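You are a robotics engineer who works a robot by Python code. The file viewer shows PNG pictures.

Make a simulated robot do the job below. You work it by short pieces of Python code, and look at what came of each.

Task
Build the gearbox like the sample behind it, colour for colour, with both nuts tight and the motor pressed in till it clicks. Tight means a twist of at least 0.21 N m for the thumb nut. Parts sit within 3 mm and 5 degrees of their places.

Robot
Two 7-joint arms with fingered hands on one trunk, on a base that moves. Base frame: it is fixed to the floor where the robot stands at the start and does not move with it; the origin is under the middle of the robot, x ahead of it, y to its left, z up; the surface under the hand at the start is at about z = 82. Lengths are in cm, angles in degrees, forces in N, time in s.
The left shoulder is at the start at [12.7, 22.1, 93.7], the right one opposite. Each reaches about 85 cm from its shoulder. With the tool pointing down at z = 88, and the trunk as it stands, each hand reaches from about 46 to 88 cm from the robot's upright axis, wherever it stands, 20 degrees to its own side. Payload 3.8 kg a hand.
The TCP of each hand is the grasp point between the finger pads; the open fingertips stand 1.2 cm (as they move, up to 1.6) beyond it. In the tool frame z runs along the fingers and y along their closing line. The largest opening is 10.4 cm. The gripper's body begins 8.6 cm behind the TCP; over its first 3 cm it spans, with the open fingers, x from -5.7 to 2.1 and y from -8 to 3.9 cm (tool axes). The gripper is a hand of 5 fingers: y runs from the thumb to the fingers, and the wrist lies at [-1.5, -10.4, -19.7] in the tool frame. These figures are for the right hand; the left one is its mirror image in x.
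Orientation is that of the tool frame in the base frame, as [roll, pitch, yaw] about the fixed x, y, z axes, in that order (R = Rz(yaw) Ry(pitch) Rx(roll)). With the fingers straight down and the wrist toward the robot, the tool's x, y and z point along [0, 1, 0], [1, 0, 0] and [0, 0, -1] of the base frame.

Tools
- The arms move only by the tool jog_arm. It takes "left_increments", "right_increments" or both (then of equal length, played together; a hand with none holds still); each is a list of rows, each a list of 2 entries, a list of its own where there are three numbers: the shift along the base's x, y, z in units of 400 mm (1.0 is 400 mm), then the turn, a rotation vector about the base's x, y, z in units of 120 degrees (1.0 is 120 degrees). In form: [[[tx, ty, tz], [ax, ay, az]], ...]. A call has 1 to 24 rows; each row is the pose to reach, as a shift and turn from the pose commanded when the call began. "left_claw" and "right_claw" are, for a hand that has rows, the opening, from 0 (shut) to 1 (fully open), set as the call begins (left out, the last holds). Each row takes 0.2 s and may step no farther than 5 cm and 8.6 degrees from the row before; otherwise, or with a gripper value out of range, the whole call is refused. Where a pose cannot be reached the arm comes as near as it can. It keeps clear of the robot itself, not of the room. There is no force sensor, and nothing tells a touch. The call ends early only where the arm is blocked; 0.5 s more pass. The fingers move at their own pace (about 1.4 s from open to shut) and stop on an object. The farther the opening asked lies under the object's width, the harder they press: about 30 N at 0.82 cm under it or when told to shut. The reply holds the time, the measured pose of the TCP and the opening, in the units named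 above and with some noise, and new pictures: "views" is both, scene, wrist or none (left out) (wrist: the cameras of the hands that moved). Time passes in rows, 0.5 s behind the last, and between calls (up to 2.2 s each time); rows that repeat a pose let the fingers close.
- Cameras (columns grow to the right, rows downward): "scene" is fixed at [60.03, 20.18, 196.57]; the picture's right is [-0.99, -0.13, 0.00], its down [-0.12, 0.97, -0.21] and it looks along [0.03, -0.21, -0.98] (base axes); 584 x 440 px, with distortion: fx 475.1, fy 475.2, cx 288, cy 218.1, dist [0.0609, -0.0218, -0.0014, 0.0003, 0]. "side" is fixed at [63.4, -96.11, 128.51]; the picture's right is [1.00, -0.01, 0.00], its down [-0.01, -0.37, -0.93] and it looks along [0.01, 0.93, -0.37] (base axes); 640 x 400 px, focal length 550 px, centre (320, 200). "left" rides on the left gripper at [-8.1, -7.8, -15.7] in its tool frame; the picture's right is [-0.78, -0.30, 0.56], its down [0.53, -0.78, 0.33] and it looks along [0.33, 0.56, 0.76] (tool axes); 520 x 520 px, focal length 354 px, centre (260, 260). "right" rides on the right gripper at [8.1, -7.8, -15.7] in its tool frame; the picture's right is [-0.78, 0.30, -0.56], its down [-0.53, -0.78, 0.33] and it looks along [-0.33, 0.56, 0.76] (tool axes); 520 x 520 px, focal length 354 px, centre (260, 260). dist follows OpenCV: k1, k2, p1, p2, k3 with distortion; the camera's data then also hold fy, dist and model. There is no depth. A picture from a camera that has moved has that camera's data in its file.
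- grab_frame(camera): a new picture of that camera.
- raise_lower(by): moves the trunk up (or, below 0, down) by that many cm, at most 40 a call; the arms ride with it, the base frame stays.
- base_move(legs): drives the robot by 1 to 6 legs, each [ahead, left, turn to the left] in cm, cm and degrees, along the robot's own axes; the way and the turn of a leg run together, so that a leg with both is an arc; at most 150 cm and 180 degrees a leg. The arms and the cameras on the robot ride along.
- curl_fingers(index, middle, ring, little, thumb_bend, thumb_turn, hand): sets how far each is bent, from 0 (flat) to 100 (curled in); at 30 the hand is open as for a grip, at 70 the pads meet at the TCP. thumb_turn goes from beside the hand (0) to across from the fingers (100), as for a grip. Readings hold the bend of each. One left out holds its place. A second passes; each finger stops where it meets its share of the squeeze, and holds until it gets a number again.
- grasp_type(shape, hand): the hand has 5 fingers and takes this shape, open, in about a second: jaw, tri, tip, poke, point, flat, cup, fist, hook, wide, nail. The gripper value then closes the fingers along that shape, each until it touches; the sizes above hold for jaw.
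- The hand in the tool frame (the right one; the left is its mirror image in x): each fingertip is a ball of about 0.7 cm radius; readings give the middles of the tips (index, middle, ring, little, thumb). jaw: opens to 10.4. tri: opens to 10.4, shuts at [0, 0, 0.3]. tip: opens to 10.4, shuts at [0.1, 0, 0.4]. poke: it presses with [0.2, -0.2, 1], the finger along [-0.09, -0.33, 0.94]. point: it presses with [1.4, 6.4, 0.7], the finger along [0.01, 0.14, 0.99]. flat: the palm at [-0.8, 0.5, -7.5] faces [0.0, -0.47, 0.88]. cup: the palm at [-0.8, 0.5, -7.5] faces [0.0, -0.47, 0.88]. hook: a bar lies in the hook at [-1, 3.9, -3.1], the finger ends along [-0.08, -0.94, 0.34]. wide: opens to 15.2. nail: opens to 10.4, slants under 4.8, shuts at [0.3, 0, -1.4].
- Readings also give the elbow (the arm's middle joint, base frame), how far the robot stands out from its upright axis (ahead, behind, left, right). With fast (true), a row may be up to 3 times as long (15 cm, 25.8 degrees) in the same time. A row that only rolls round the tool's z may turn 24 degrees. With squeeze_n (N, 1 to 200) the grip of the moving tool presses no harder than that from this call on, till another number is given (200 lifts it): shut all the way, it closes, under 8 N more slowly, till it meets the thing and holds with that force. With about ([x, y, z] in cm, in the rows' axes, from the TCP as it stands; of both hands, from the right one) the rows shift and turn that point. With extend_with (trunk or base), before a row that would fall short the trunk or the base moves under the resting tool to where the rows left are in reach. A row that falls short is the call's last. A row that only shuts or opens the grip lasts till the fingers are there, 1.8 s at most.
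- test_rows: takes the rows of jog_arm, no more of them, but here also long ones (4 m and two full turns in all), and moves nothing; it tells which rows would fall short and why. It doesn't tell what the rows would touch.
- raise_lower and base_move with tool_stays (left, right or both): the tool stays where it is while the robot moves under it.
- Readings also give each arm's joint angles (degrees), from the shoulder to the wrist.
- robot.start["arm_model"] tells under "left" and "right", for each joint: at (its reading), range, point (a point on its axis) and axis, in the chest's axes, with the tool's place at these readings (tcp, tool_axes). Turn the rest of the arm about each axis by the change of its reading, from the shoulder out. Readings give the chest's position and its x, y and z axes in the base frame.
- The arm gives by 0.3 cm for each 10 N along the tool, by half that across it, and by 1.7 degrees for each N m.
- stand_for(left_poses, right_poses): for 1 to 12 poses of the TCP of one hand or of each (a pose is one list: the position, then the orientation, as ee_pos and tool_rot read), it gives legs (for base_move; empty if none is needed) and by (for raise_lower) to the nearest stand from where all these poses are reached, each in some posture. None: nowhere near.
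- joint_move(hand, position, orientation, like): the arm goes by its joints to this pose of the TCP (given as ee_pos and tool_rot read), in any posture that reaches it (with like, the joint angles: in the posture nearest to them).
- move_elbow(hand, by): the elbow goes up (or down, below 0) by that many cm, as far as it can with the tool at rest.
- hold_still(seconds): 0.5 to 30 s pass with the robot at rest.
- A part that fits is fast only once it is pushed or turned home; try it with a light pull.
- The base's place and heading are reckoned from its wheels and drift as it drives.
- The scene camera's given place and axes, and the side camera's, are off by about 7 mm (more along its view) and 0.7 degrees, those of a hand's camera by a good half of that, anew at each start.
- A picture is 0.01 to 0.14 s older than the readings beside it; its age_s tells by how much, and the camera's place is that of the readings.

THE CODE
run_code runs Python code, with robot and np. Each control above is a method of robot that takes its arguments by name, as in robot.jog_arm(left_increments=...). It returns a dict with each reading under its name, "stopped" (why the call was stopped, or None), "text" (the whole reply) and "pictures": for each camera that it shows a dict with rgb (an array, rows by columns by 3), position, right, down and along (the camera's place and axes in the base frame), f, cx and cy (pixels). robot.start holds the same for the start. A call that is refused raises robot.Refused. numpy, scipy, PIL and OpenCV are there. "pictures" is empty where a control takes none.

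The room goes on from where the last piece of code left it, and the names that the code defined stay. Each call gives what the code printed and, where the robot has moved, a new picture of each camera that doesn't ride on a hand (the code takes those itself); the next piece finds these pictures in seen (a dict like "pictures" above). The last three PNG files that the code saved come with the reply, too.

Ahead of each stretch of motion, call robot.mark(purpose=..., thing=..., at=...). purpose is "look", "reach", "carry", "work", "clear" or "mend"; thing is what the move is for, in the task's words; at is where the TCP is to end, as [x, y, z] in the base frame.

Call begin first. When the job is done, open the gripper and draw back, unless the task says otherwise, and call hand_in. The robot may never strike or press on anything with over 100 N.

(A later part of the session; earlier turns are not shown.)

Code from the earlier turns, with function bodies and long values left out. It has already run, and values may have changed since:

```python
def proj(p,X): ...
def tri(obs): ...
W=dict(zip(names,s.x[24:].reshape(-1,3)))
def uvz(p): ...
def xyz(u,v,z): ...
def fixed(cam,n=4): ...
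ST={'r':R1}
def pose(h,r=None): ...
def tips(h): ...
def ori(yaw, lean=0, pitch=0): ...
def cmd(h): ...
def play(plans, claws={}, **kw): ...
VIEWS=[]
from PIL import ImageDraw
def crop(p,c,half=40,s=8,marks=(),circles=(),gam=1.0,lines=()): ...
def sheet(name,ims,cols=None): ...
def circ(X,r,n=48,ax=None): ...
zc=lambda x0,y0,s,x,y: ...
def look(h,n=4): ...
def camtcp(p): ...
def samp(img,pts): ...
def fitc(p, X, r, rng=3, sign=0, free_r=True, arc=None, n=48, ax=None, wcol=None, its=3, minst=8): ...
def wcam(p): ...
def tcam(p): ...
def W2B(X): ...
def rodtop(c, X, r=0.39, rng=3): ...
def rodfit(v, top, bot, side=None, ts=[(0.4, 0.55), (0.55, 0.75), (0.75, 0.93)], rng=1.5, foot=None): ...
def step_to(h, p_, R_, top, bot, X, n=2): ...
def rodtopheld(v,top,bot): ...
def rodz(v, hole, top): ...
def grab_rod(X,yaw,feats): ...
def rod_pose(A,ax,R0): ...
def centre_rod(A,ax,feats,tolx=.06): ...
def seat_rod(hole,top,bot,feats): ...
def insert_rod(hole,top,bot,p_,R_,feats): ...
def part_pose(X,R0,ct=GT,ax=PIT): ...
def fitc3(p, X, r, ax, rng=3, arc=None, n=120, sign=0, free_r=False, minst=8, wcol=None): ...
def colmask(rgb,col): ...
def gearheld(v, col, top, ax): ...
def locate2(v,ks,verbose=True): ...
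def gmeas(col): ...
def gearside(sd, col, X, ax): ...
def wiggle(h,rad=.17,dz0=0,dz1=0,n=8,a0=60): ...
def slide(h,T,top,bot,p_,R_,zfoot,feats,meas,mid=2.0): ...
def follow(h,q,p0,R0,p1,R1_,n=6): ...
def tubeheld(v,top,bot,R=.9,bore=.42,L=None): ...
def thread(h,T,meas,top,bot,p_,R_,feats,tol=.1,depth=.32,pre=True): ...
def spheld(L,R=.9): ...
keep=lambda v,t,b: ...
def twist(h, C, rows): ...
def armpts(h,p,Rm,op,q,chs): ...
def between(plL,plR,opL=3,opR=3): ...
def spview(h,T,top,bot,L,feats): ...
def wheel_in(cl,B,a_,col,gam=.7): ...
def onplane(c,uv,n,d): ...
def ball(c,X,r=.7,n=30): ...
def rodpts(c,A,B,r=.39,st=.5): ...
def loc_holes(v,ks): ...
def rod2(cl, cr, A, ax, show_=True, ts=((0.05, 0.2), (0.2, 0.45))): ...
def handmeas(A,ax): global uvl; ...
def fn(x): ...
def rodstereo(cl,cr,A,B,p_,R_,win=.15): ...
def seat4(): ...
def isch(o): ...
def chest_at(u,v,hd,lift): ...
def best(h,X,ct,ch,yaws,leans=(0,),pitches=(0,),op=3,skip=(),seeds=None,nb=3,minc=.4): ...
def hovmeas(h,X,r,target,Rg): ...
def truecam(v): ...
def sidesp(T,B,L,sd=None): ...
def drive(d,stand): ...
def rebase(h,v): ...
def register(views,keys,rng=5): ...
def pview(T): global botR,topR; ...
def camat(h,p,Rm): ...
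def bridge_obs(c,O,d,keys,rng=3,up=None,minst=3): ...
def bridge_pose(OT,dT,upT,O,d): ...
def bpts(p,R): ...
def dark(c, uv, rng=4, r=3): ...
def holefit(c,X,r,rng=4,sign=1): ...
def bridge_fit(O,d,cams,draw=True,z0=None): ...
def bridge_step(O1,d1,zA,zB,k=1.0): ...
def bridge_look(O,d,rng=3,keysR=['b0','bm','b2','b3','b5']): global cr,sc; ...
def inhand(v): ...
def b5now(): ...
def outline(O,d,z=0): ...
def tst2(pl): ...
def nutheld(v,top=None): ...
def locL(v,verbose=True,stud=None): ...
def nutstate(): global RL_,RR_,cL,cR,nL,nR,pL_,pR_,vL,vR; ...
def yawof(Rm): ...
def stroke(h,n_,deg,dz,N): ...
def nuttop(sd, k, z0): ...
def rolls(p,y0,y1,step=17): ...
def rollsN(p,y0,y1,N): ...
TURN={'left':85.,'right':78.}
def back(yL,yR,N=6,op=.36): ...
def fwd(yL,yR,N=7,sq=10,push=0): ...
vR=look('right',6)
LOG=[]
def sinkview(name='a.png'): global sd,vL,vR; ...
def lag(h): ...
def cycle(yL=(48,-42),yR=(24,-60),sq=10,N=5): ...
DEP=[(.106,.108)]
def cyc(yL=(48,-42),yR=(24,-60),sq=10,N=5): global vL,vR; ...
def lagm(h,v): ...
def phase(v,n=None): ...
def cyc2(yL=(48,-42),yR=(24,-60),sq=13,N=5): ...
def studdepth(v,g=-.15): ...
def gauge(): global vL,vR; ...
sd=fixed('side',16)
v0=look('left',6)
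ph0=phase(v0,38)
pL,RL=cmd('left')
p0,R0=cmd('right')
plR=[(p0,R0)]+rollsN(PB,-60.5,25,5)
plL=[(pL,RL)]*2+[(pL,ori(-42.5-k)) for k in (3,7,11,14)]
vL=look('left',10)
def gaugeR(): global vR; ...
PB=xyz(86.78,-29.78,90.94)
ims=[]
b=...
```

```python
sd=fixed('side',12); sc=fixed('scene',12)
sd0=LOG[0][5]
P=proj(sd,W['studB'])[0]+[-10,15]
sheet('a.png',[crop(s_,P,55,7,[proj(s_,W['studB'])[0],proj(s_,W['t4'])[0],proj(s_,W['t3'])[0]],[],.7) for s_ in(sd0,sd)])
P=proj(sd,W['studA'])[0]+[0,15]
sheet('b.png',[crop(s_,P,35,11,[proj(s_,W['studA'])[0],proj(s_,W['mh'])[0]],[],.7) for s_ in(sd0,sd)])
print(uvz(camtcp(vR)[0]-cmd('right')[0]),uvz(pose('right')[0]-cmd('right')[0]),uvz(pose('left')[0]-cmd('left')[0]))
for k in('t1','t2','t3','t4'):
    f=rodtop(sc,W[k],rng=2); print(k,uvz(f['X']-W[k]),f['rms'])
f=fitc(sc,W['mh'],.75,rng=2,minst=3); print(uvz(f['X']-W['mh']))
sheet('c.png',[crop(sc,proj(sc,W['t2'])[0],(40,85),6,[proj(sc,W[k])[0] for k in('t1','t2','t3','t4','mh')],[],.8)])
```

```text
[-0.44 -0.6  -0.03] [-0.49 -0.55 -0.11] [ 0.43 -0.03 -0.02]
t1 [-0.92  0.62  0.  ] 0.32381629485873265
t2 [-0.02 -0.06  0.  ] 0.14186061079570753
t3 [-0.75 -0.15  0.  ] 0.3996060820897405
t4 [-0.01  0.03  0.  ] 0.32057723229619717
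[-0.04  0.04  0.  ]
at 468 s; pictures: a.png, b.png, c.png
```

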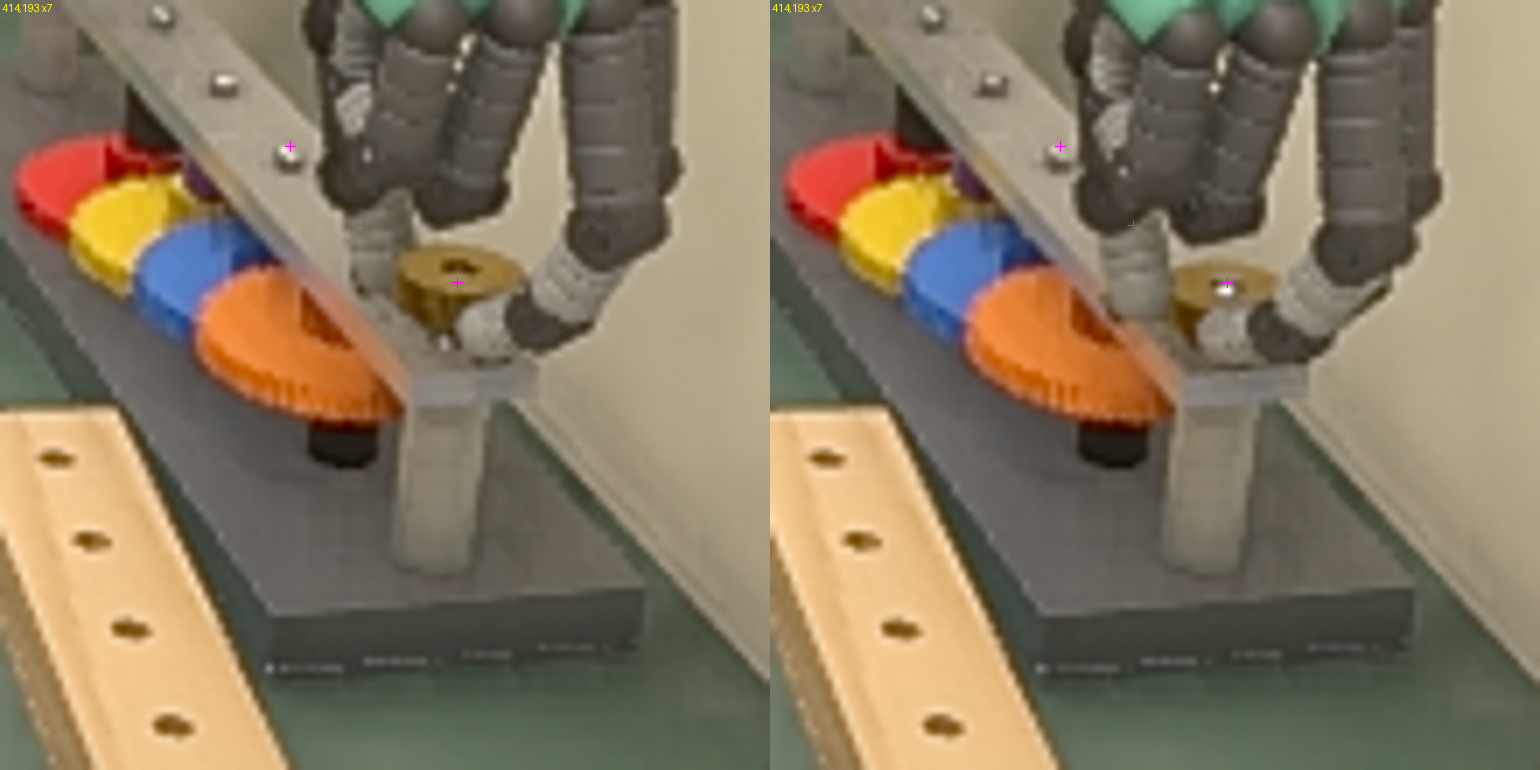

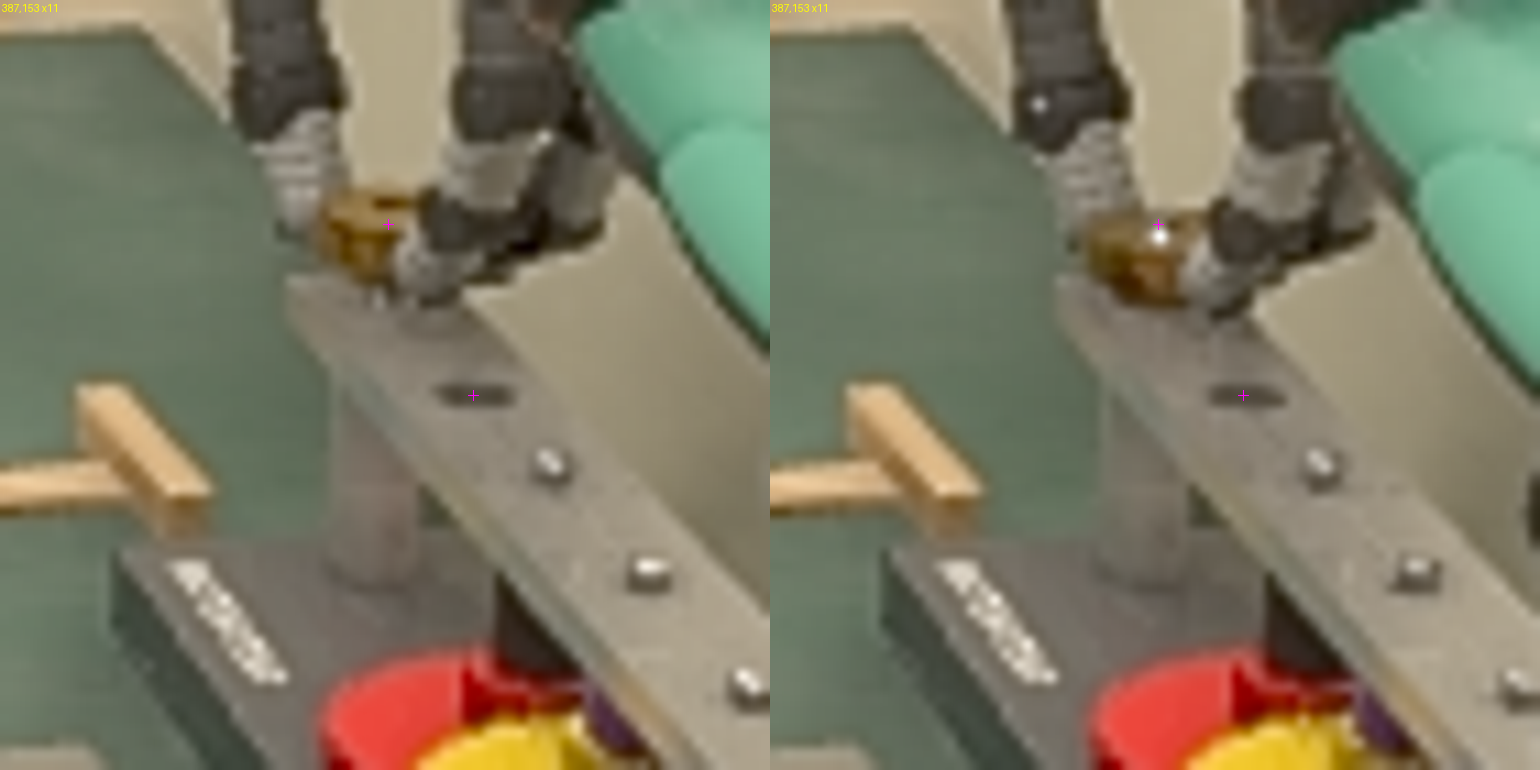

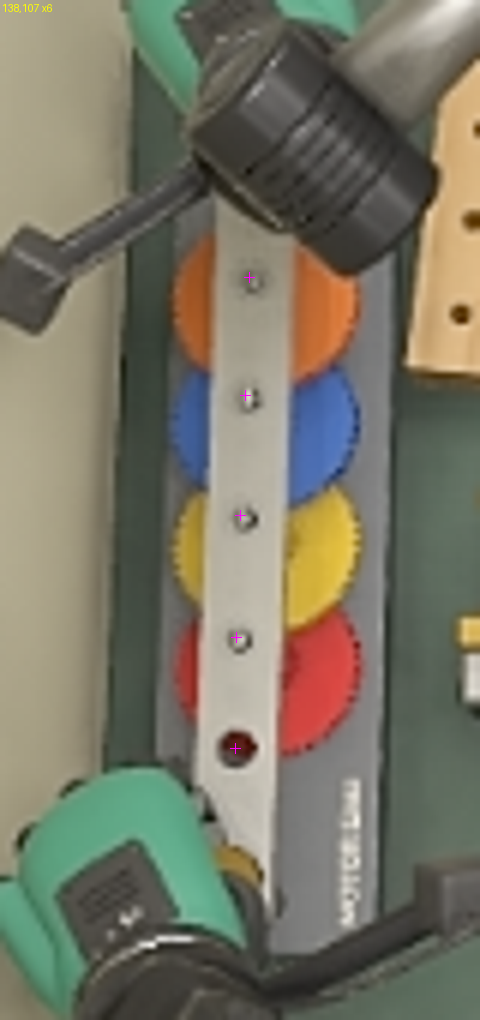

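```python
c=wcam(VIEWS[5]); X=fitc(c,W['snutB'],.42,rng=3,minst=2)['X']; a=np.linspace(0,2*np.pi,1440,endpoint=False)
for rr in(1.28,1.33):
    s_=samp(c['rgb'].astype(float),proj(c,X+np.c_[rr*np.cos(a),rr*np.sin(a),0*a])); F=np.abs(np.fft.rfft(s_[:,0]-s_[:,2])); print(np.argsort(-F[20:70])[:3]+20)
PA=xyz(86.80,-.56,90.92); PB=xyz(86.78,-29.78,90.92)
pl={}
for h,P,y in(('left',PA,-5),('right',PB,-5)):
    p0,R0=cmd(h); y0=yawof(R0); pl[h]=[(p0,R0),(P+[0,0,.05],R0)]+rollsN(P+[0,0,.05],y0,y,4)+[(P,ori(y))]
r=play(pl,{'left':.34,'right':.34})
vL=look('left',8); vR=look('right',8); cL,pL_,RL_=locate2(vL,['t1','t2']); cR,pR_,RR_=locate2(vR,['t3','t4','o0','o1','o2'])
for v in(vL,vR): print(studdepth(v,-.25)[:4],phase(v,40),lagm(v['h'],v))
V0={'left':vL,'right':vR}
sheet('a.png',[crop(tcam(v),proj(tcam(v),[0,0,.3])[0],55,7,[proj(tcam(v),[0,0,.1])[0]],[],.7) for v in(vL,vR)])
sd=fixed('side',12); sheet('c.png',[crop(sd,proj(sd,W[k])[0]+[0,3],22,16,[proj(sd,W[k])[0]],[],.7) for k in('studA','studB')])
```

```text
[38 37 39]
[39 38 37]
skip t2 0.43 [-0.1  -0.07  0.  ]
located [86.96 -0.57 90.96] true-cmd [ 0.16 -0.01  0.04] rot [ 0.08  0.17 -0.17] res 0.02
located [ 86.91 -29.61  90.96] true-cmd [0.13 0.17 0.04] rot [0.04 0.06 0.06] res 0.31
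(-0.31, 0.19, 0.09, array([-0.12, -0.  ,  0.1 ])) (2.2763323542386305, 12.507858943287411) -0.33
(-0.311, 0.07, 0.16, array([-0.04, -0.13,  0.1 ])) (-1.1881738795214236, 6.517648056286211) -0.11
at 471 s; pictures: scene, side, a.png, c.png
```

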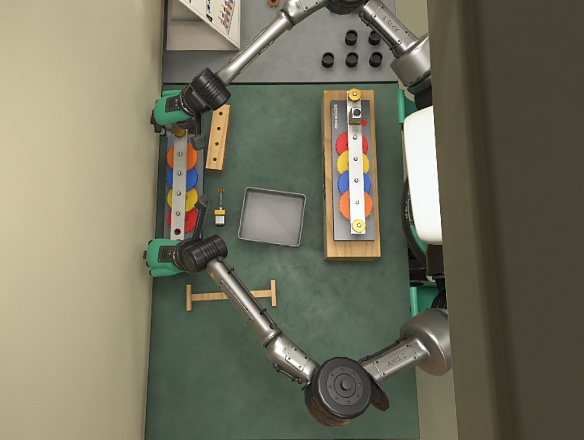

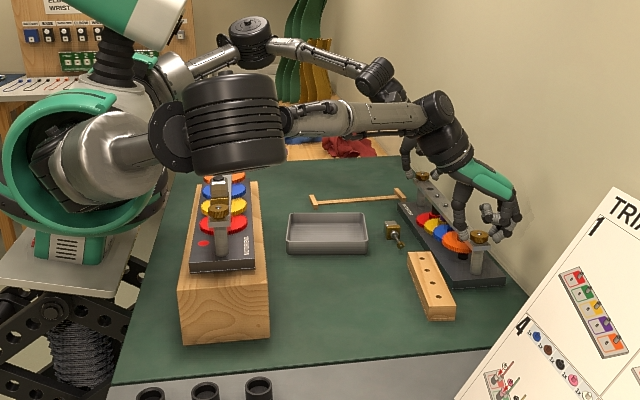

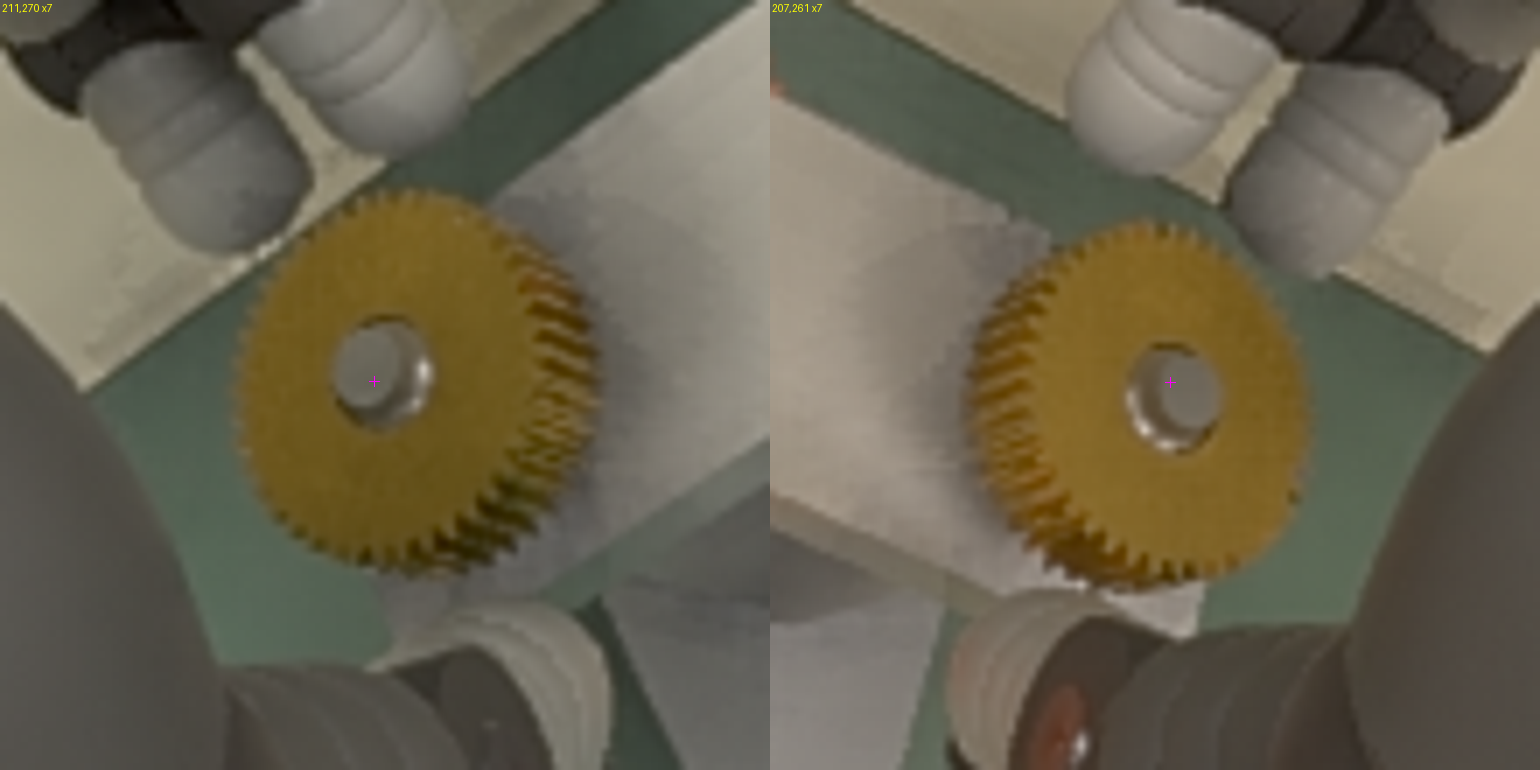

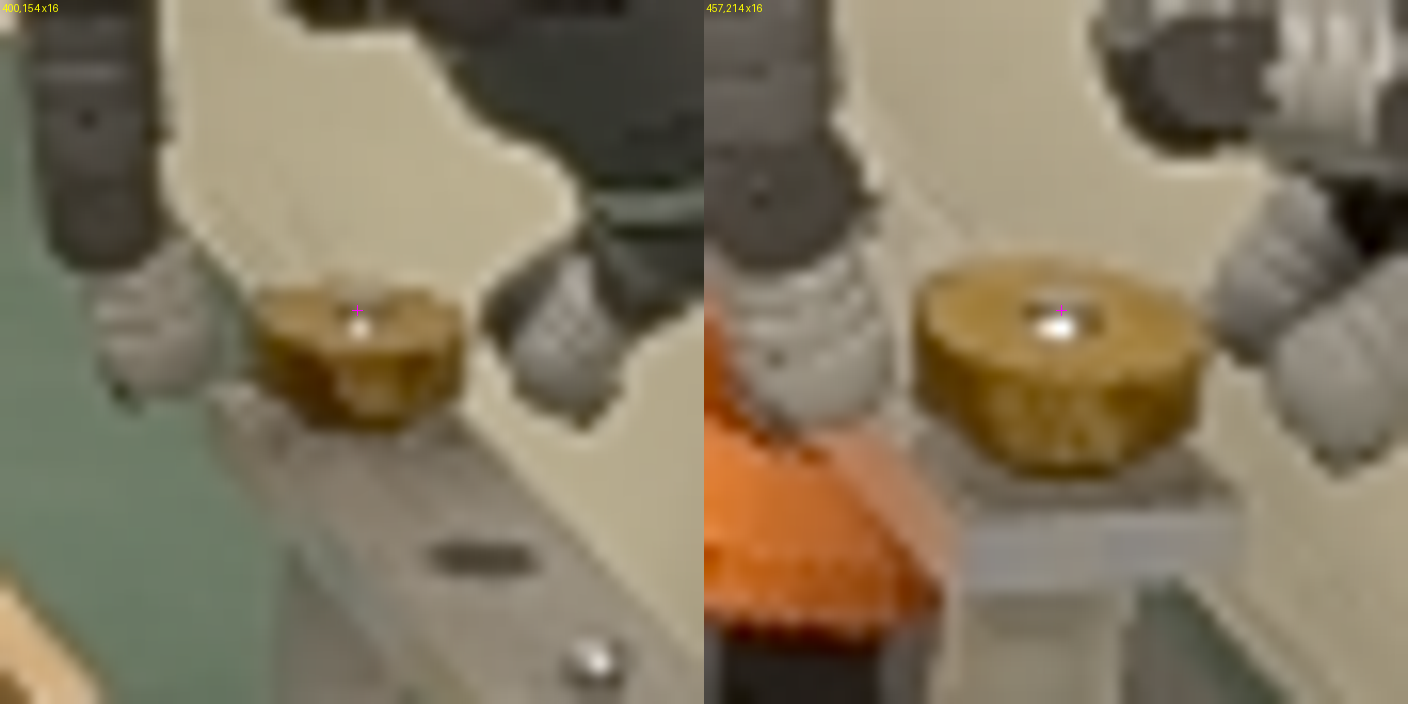

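```python
def wphase(v):
    # knurl phase in the world (degrees, modulo one tooth)
    ph,a=phase(v,38); y=yawof(camtcp(v)[1]); return round((y-ph)%(360/38),1),round(a,1)
def rep():
    global vL,vR
    vL=look('left',10); vR=look('right',10); r=ST['r']
    for v in(vL,vR):
        h=v['h']; o=studdepth(v,-.25); print(h,'world phase',wphase(v),'tool phase',round(phase(v,38)[0],1),'depth',o[0],'nut',o[3],'lag',lag(h),lagm(h,v),'dp',uvz(camtcp(v)[0]-cmd(h)[0]),'tips',np.array(r[h+'_fingertips'])[[0,1,4]].tolist())
    sheet('a.png',[crop(tcam(v),proj(tcam(v),[0,0,.3])[0],45,8,[proj(tcam(v),[0,0,.1])[0]],[],.7) for v in(vL,vR)])
print([wphase(v) for v in V0.values()],[uvz(camtcp(v)[0]-cmd(h)[0]) for h,v in V0.items()])
r=play({h:[cmd(h)] for h in V0},{h:0 for h in V0},squeeze_n=28); rep()
r=play({h:[(cmd(h)[0],ori(-5-k)) for k in(3,8,12)] for h in V0}); rep()
```

```text
[(2.7, 12.4), (5.0, 6.6)] [array([ 0.01, -0.37,  0.02]), array([-0.17, -0.19, -0.1 ])]
left world phase (3.0, 12.2) tool phase 1.1 depth -0.328 nut [-0.08  0.03  0.1 ] lag -0.15 -0.39 dp [ 0.06 -0.44 -0.11] tips [[-0.87, 1.55, 0.41], [0.93, 1.51, 0.3], [0.07, -1.79, 0.28]]
right world phase (4.6, 7.4) tool phase -0.3 depth -0.32 nut [-0.05 -0.    0.1 ] lag -0.15 -0.2 dp [-0.17 -0.24 -0.03] tips [[0.99, 1.35, 0.36], [-0.91, 1.52, 0.31], [0.05, -1.84, 0.32]]
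left world phase (3.0, 14.7) tool phase -1.1 depth -0.31 nut [-0.2   0.05  0.1 ] lag 0.15 -0.05 dp [-0.01 -0.17  0.05] tips [[-0.87, 1.55, 0.41], [1.0, 1.27, 0.29], [-0.37, -1.86, 0.31]]
right world phase (5.3, 7.9) tool phase -3.5 depth -0.313 nut [-0.15  0.01  0.1 ] lag 0.05 -0.18 dp [-0.16 -0.08  0.05] tips [[1.03, 1.44, 0.33], [-0.93, 1.6, 0.37], [-0.42, -1.7, 0.19]]
at 474 s; pictures: scene, side, a.png
```

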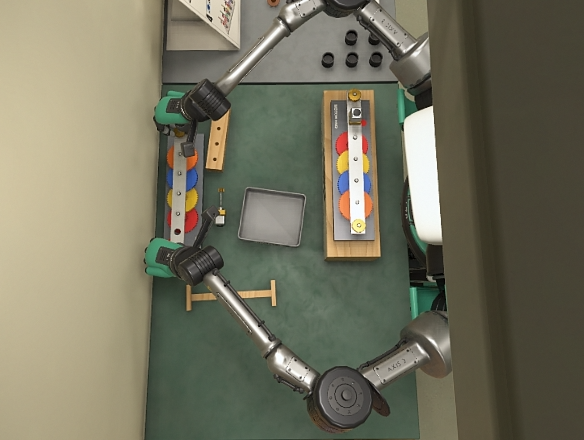

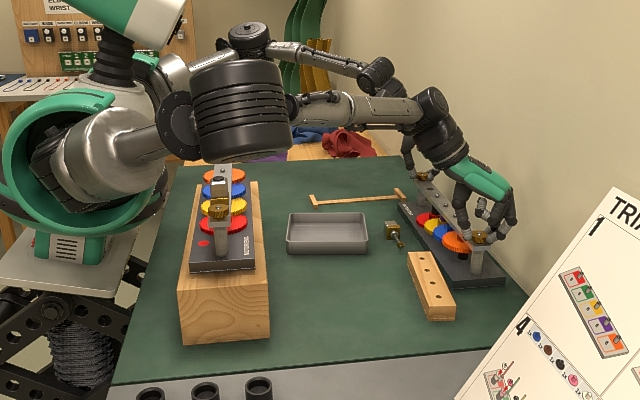

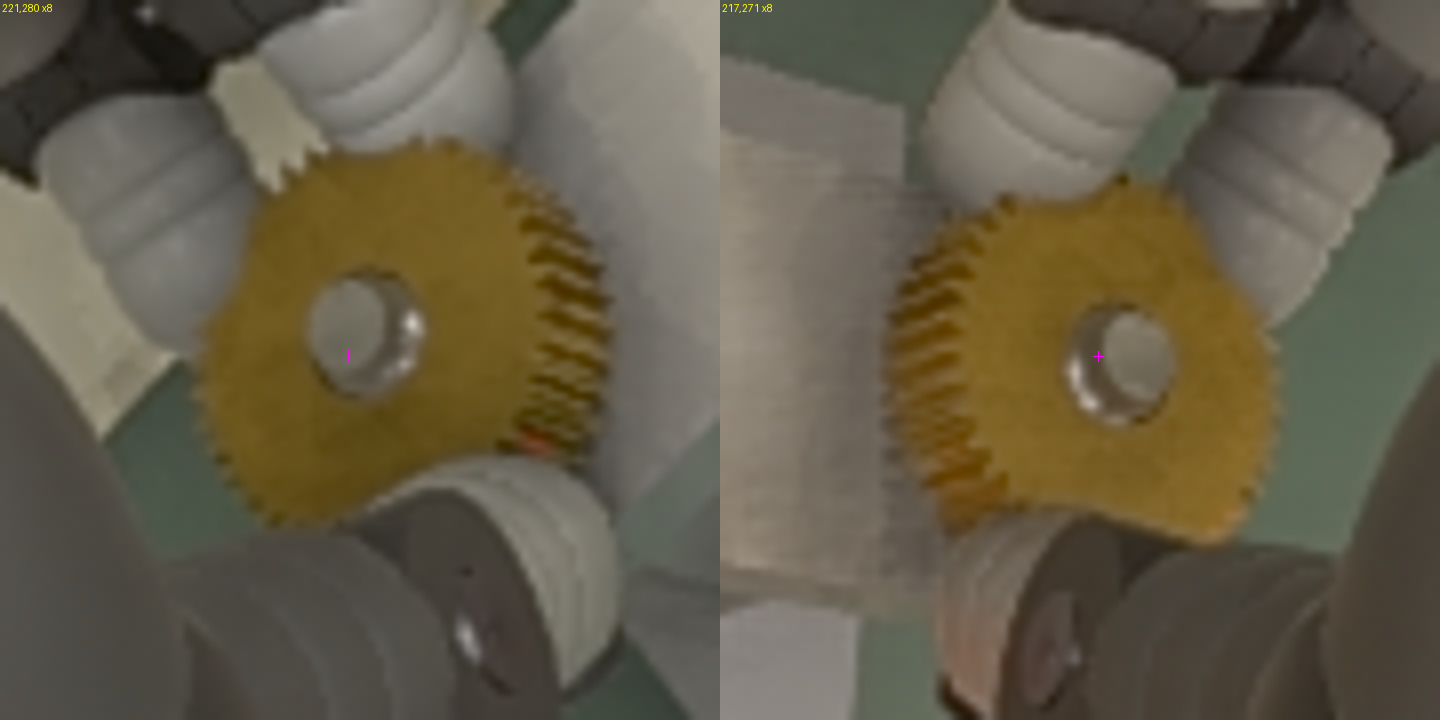

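```python
r=play({h:[(cmd(h)[0],ori(-17-k)) for k in(3,7,11,14)] for h in V0}); rep()
```

```text
left world phase (2.1, 17.9) tool phase -4.1 depth -0.323 nut [-0.19  0.08  0.1 ] lag 0.35 0.52 dp [ 0.11 -0.33 -0.02] tips [[-0.87, 1.55, 0.41], [1.0, 1.27, 0.29], [-0.34, -1.83, 0.23]]
right world phase (3.6, 10.0) tool phase 3.7 depth -0.309 nut [-0.26  0.03  0.1 ] lag 0.55 0.4 dp [-0.07  0.04 -0.02] tips [[0.76, 1.42, 0.31], [-1.09, 1.55, 0.32], [-0.47, -1.77, 0.18]]
at 475 s; pictures: scene, side, a.png
```

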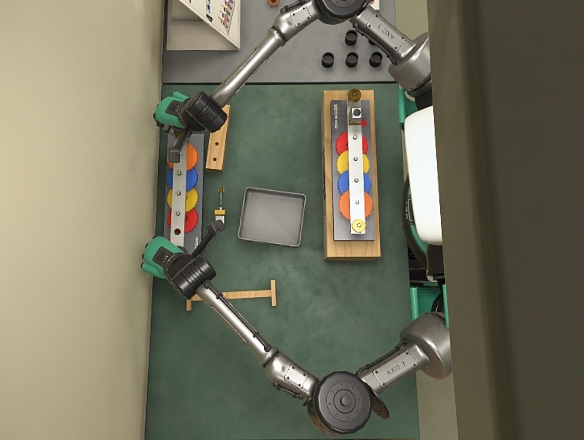

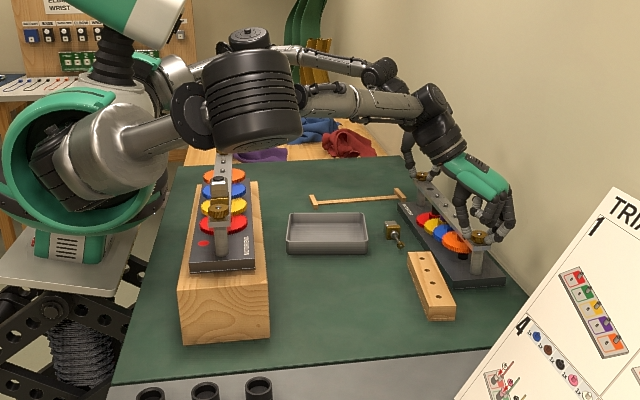

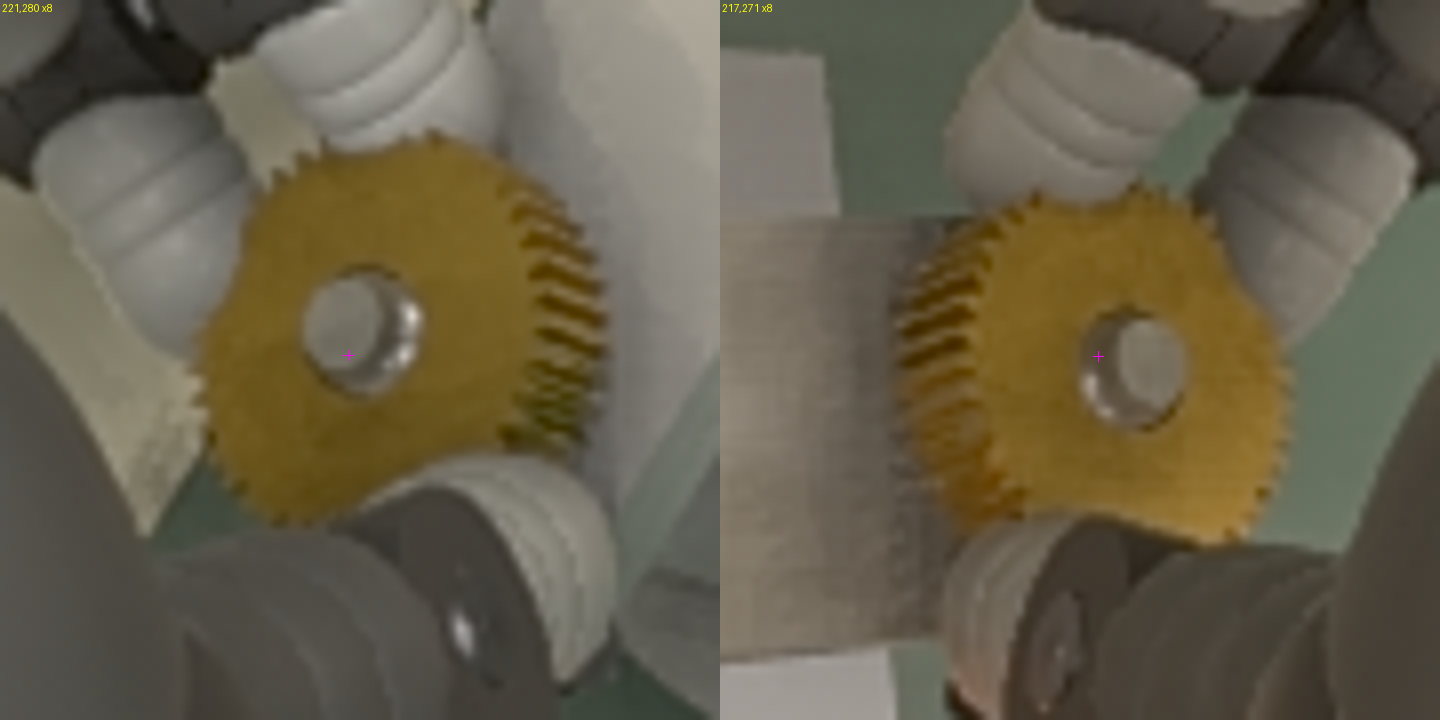

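```python
Mc=xyz(78,-12,83.2); cand=[]
for i,v in enumerate(VIEWS):
    c=wcam(v); ok=True
    for X in(xyz(78,-8,83.2),xyz(78,-17.4,83.2)):
        d=(X-c['position'])@c['along']; P=proj(c,X)[0]
        ok&=d>5 and 20<P[0]<500 and 20<P[1]<500
    if ok: cand.append((round(float(np.linalg.norm(Mc-c['position'])),1),i,v['h'],uvz(c['position']).round().tolist()))
cand=sorted(cand); print(len(cand)); 
sel=[]
for cnd in cand:
    if all(np.linalg.norm(np.array(cnd[3])-np.array(s[3]))>3.5 for s in sel): sel.append(cnd)
print(sel[:24])
def lab(im,s):
    ImageDraw.Draw(im).text((2,14),s,fill=(255,255,255)); return im
sheet('a.png',[lab(crop(wcam(VIEWS[i]),proj(wcam(VIEWS[i]),Mc)[0],100,2,[],[],.8),str(i)) for d,i,h,p in sel[:12]],4)
sheet('b.png',[lab(crop(wcam(VIEWS[i]),proj(wcam(VIEWS[i]),Mc)[0],100,2,[],[],.8),str(i)) for d,i,h,p in sel[12:24]],4)
Ms=xyz(46.8,-28.8,99); cand=[]
for i,v in enumerate(VIEWS):
    c=wcam(v); d=(Ms-c['position'])@c['along']; P=proj(c,Ms)[0]
    if d>5 and 20<P[0]<500 and 20<P[1]<500: cand.append((round(float(np.linalg.norm(Ms-c['position'])),1),i,v['h'],uvz(c['position']).round().tolist()))
sel2=[]
for cnd in sorted(cand):
    if all(np.linalg.norm(np.array(cnd[3])-np.array(s[3]))>3.5 for s in sel2): sel2.append(cnd)
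print(sel2[:12])
sheet('c.png',[lab(crop(wcam(VIEWS[i]),proj(wcam(VIEWS[i]),Ms)[0],100,2,[],[],.8),str(i)) for d,i,h,p in sel2[:12]],4)
```

```text
56
[(19.5, 100, 'left', [67.0, -10.0, 100.0]), (19.5, 115, 'right', [76.0, -7.0, 102.0]), (25.6, 82, 'left', [61.0, -4.0, 101.0]), (25.8, 228, 'right', [78.0, -12.0, 109.0]), (27.0, 321, 'left', [76.0, 2.0, 106.0]), (29.3, 152, 'left', [64.0, -34.0, 97.0]), (30.0, 141, 'left', [61.0, -16.0, 108.0]), (30.9, 70, 'right', [57.0, -22.0, 103.0]), (31.2, 208, 'left', [62.0, -9.0, 110.0]), (33.2, 67, 'right', [57.0, -23.0, 107.0]), (36.4, 159, 'right', [60.0, -32.0, 107.0]), (37.9, 260, 'left', [49.0, 7.0, 99.0]), (40.0, 236, 'right', [61.0, -36.0, 111.0]), (51.5, 196, 'left', [53.0, 25.0, 109.0]), (56.1, 5, 'left', [37.0, -1.0, 120.0])]
[(28.2, 217, 'right', [41.0, -13.0, 122.0]), (28.9, 4, 'right', [47.0, -23.0, 127.0]), (29.9, 215, 'right', [58.0, -13.0, 122.0])]
at 475 s; pictures: a.png, b.png, c.png
```

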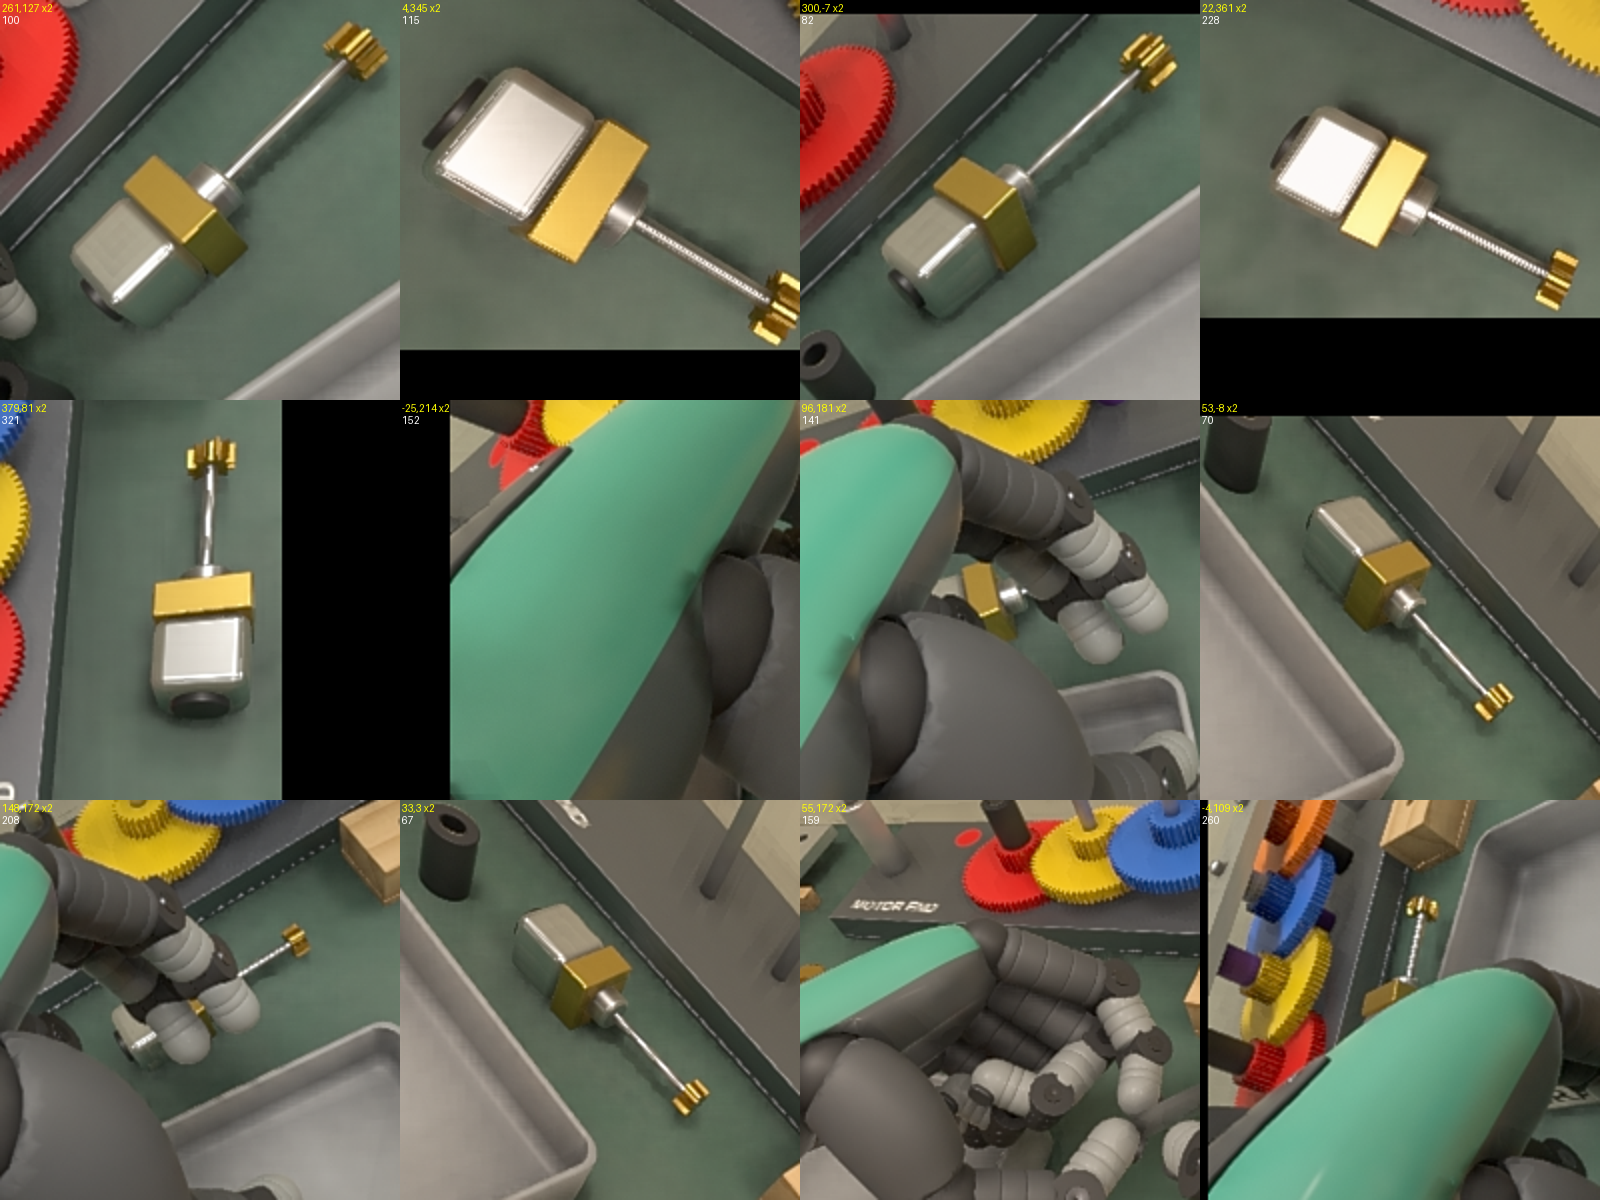

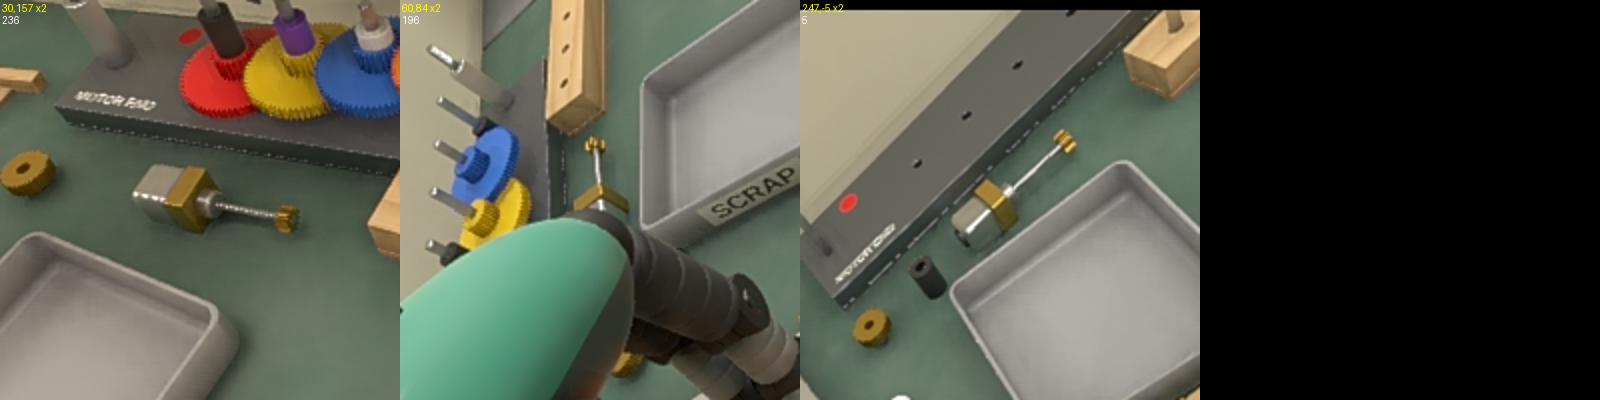

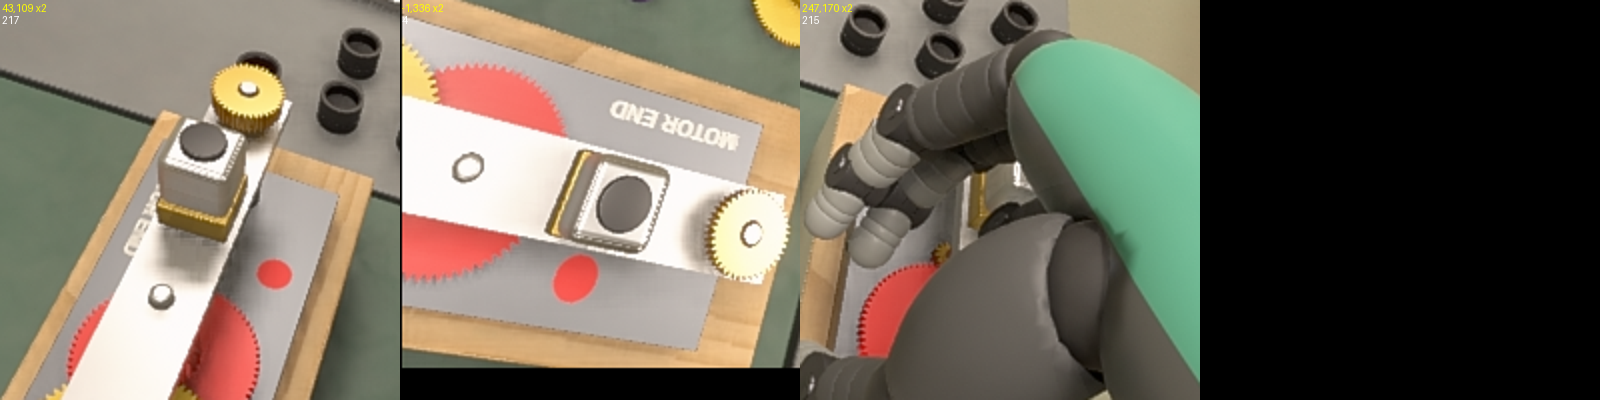

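```python
org={100:(261,127),115:(4,345),228:(22,361),321:(379,81),70:(53,-8),82:(300,-7)}
pts={'A':{100:(124,186),115:(202,119),228:(193,137),321:(153,217),70:(207,141)},
'B':{100:(156,155),115:(249,143),228:(227,153),321:(154,180),70:(229,163)},
'C':{100:(219,211),115:(177,263),228:(179,247),321:(253,173),70:(182,188)},
'D':{100:(190,243),115:(129,236),228:(141,229),321:(253,210),70:(160,164)},
'pin':{100:(355,50),228:(356,279),321:(211,55),70:(293,302),82:(349,62)},
'cap':{100:(97,303),321:(201,306),82:(104,293)}}
MP={}
for k,o in pts.items():
    X,res=tri([(wcam(VIEWS[i]),np.array(zc(*org[i],2,*p))) for i,p in o.items()]); MP[k]=X; print(k,uvz(X),np.abs(res).max())
# model: s along the axis toward the pinion, 0 at the flange's seat
def mmodel(O,Rm,D):
    w,ft,bl,bs,rb,sp,pl_,rp=D; L=[]
    sq=lambda h,s:[O+Rm@np.array([a*h,b*h,s]) for a,b in((1,1),(1,-1),(-1,-1),(-1,1),(1,1))]
    L+=[sq(w/2,0),sq(w/2,-ft),sq(w/2-.08,-ft-bl)]
    for a,b in((1,1),(1,-1),(-1,-1),(-1,1)): L.append([O+Rm@np.array([a*w/2,b*w/2,s]) for s in(0,-ft)])
    ci=lambda r_,s:[O+Rm@np.array([r_*np.cos(t),r_*np.sin(t),s]) for t in np.linspace(0,2*np.pi,17)]
    L+=[ci(rb,bs),ci(rp,sp),ci(rp,sp+pl_),ci(.85,-ft-bl-.15),[O+Rm[:,2]*bs,O+Rm[:,2]*sp]]
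    return L
ax=MP['pin']-MP['cap']; print(uvz(ax),np.linalg.norm(ax),np.linalg.norm(MP['B']-MP['C']),np.linalg.norm(MP['A']-MP['B']))
ax[2]=0; ax/=np.linalg.norm(ax); MR=np.c_[np.cross([0,0,1],ax),[0,0,1],ax]; w=2.7
MO=(MP['B']+MP['C'])/2-[0,0,w/2]; print(uvz(MO),'pin s',(MP['pin']-MO)@MR,'cap',(MP['cap']-MO)@MR)
MD=[2.7,1.05,2.6,.8,.72,4.9,.6,.72]
def mshow(c,O,Rm,half=95,s=4,gam=.8): return crop(c,proj(c,O+Rm[:,2]*.8)[0],half,s,[],[],gam,[proj(c,np.array(l)) for l in mmodel(O,Rm,MD)])
sheet('a.png',[mshow(wcam(VIEWS[i]),MO,MR) for i in(100,115)]); sheet('b.png',[mshow(wcam(VIEWS[i]),MO,MR,76,5) for i in(228,321)])
```

```text
A [ 79.21 -10.84  84.47] 2.5
B [ 79.2  -11.98  84.58] 2.6
C [ 76.71 -12.    84.33] 2.9
D [ 76.73 -10.89  84.23] 2.4
pin [ 77.77 -17.16  83.5 ] 2.5
cap [77.9  -8.19 83.38] 1.8
[-0.13 -8.97  0.11] 8.974122521398165 2.5004459485878496 1.1491186306369756
[ 77.95 -11.99  83.1 ] pin s [-0.11  0.39  5.17] cap [-0.11  0.28 -3.8 ]
at 475 s; pictures: a.png, b.png
```

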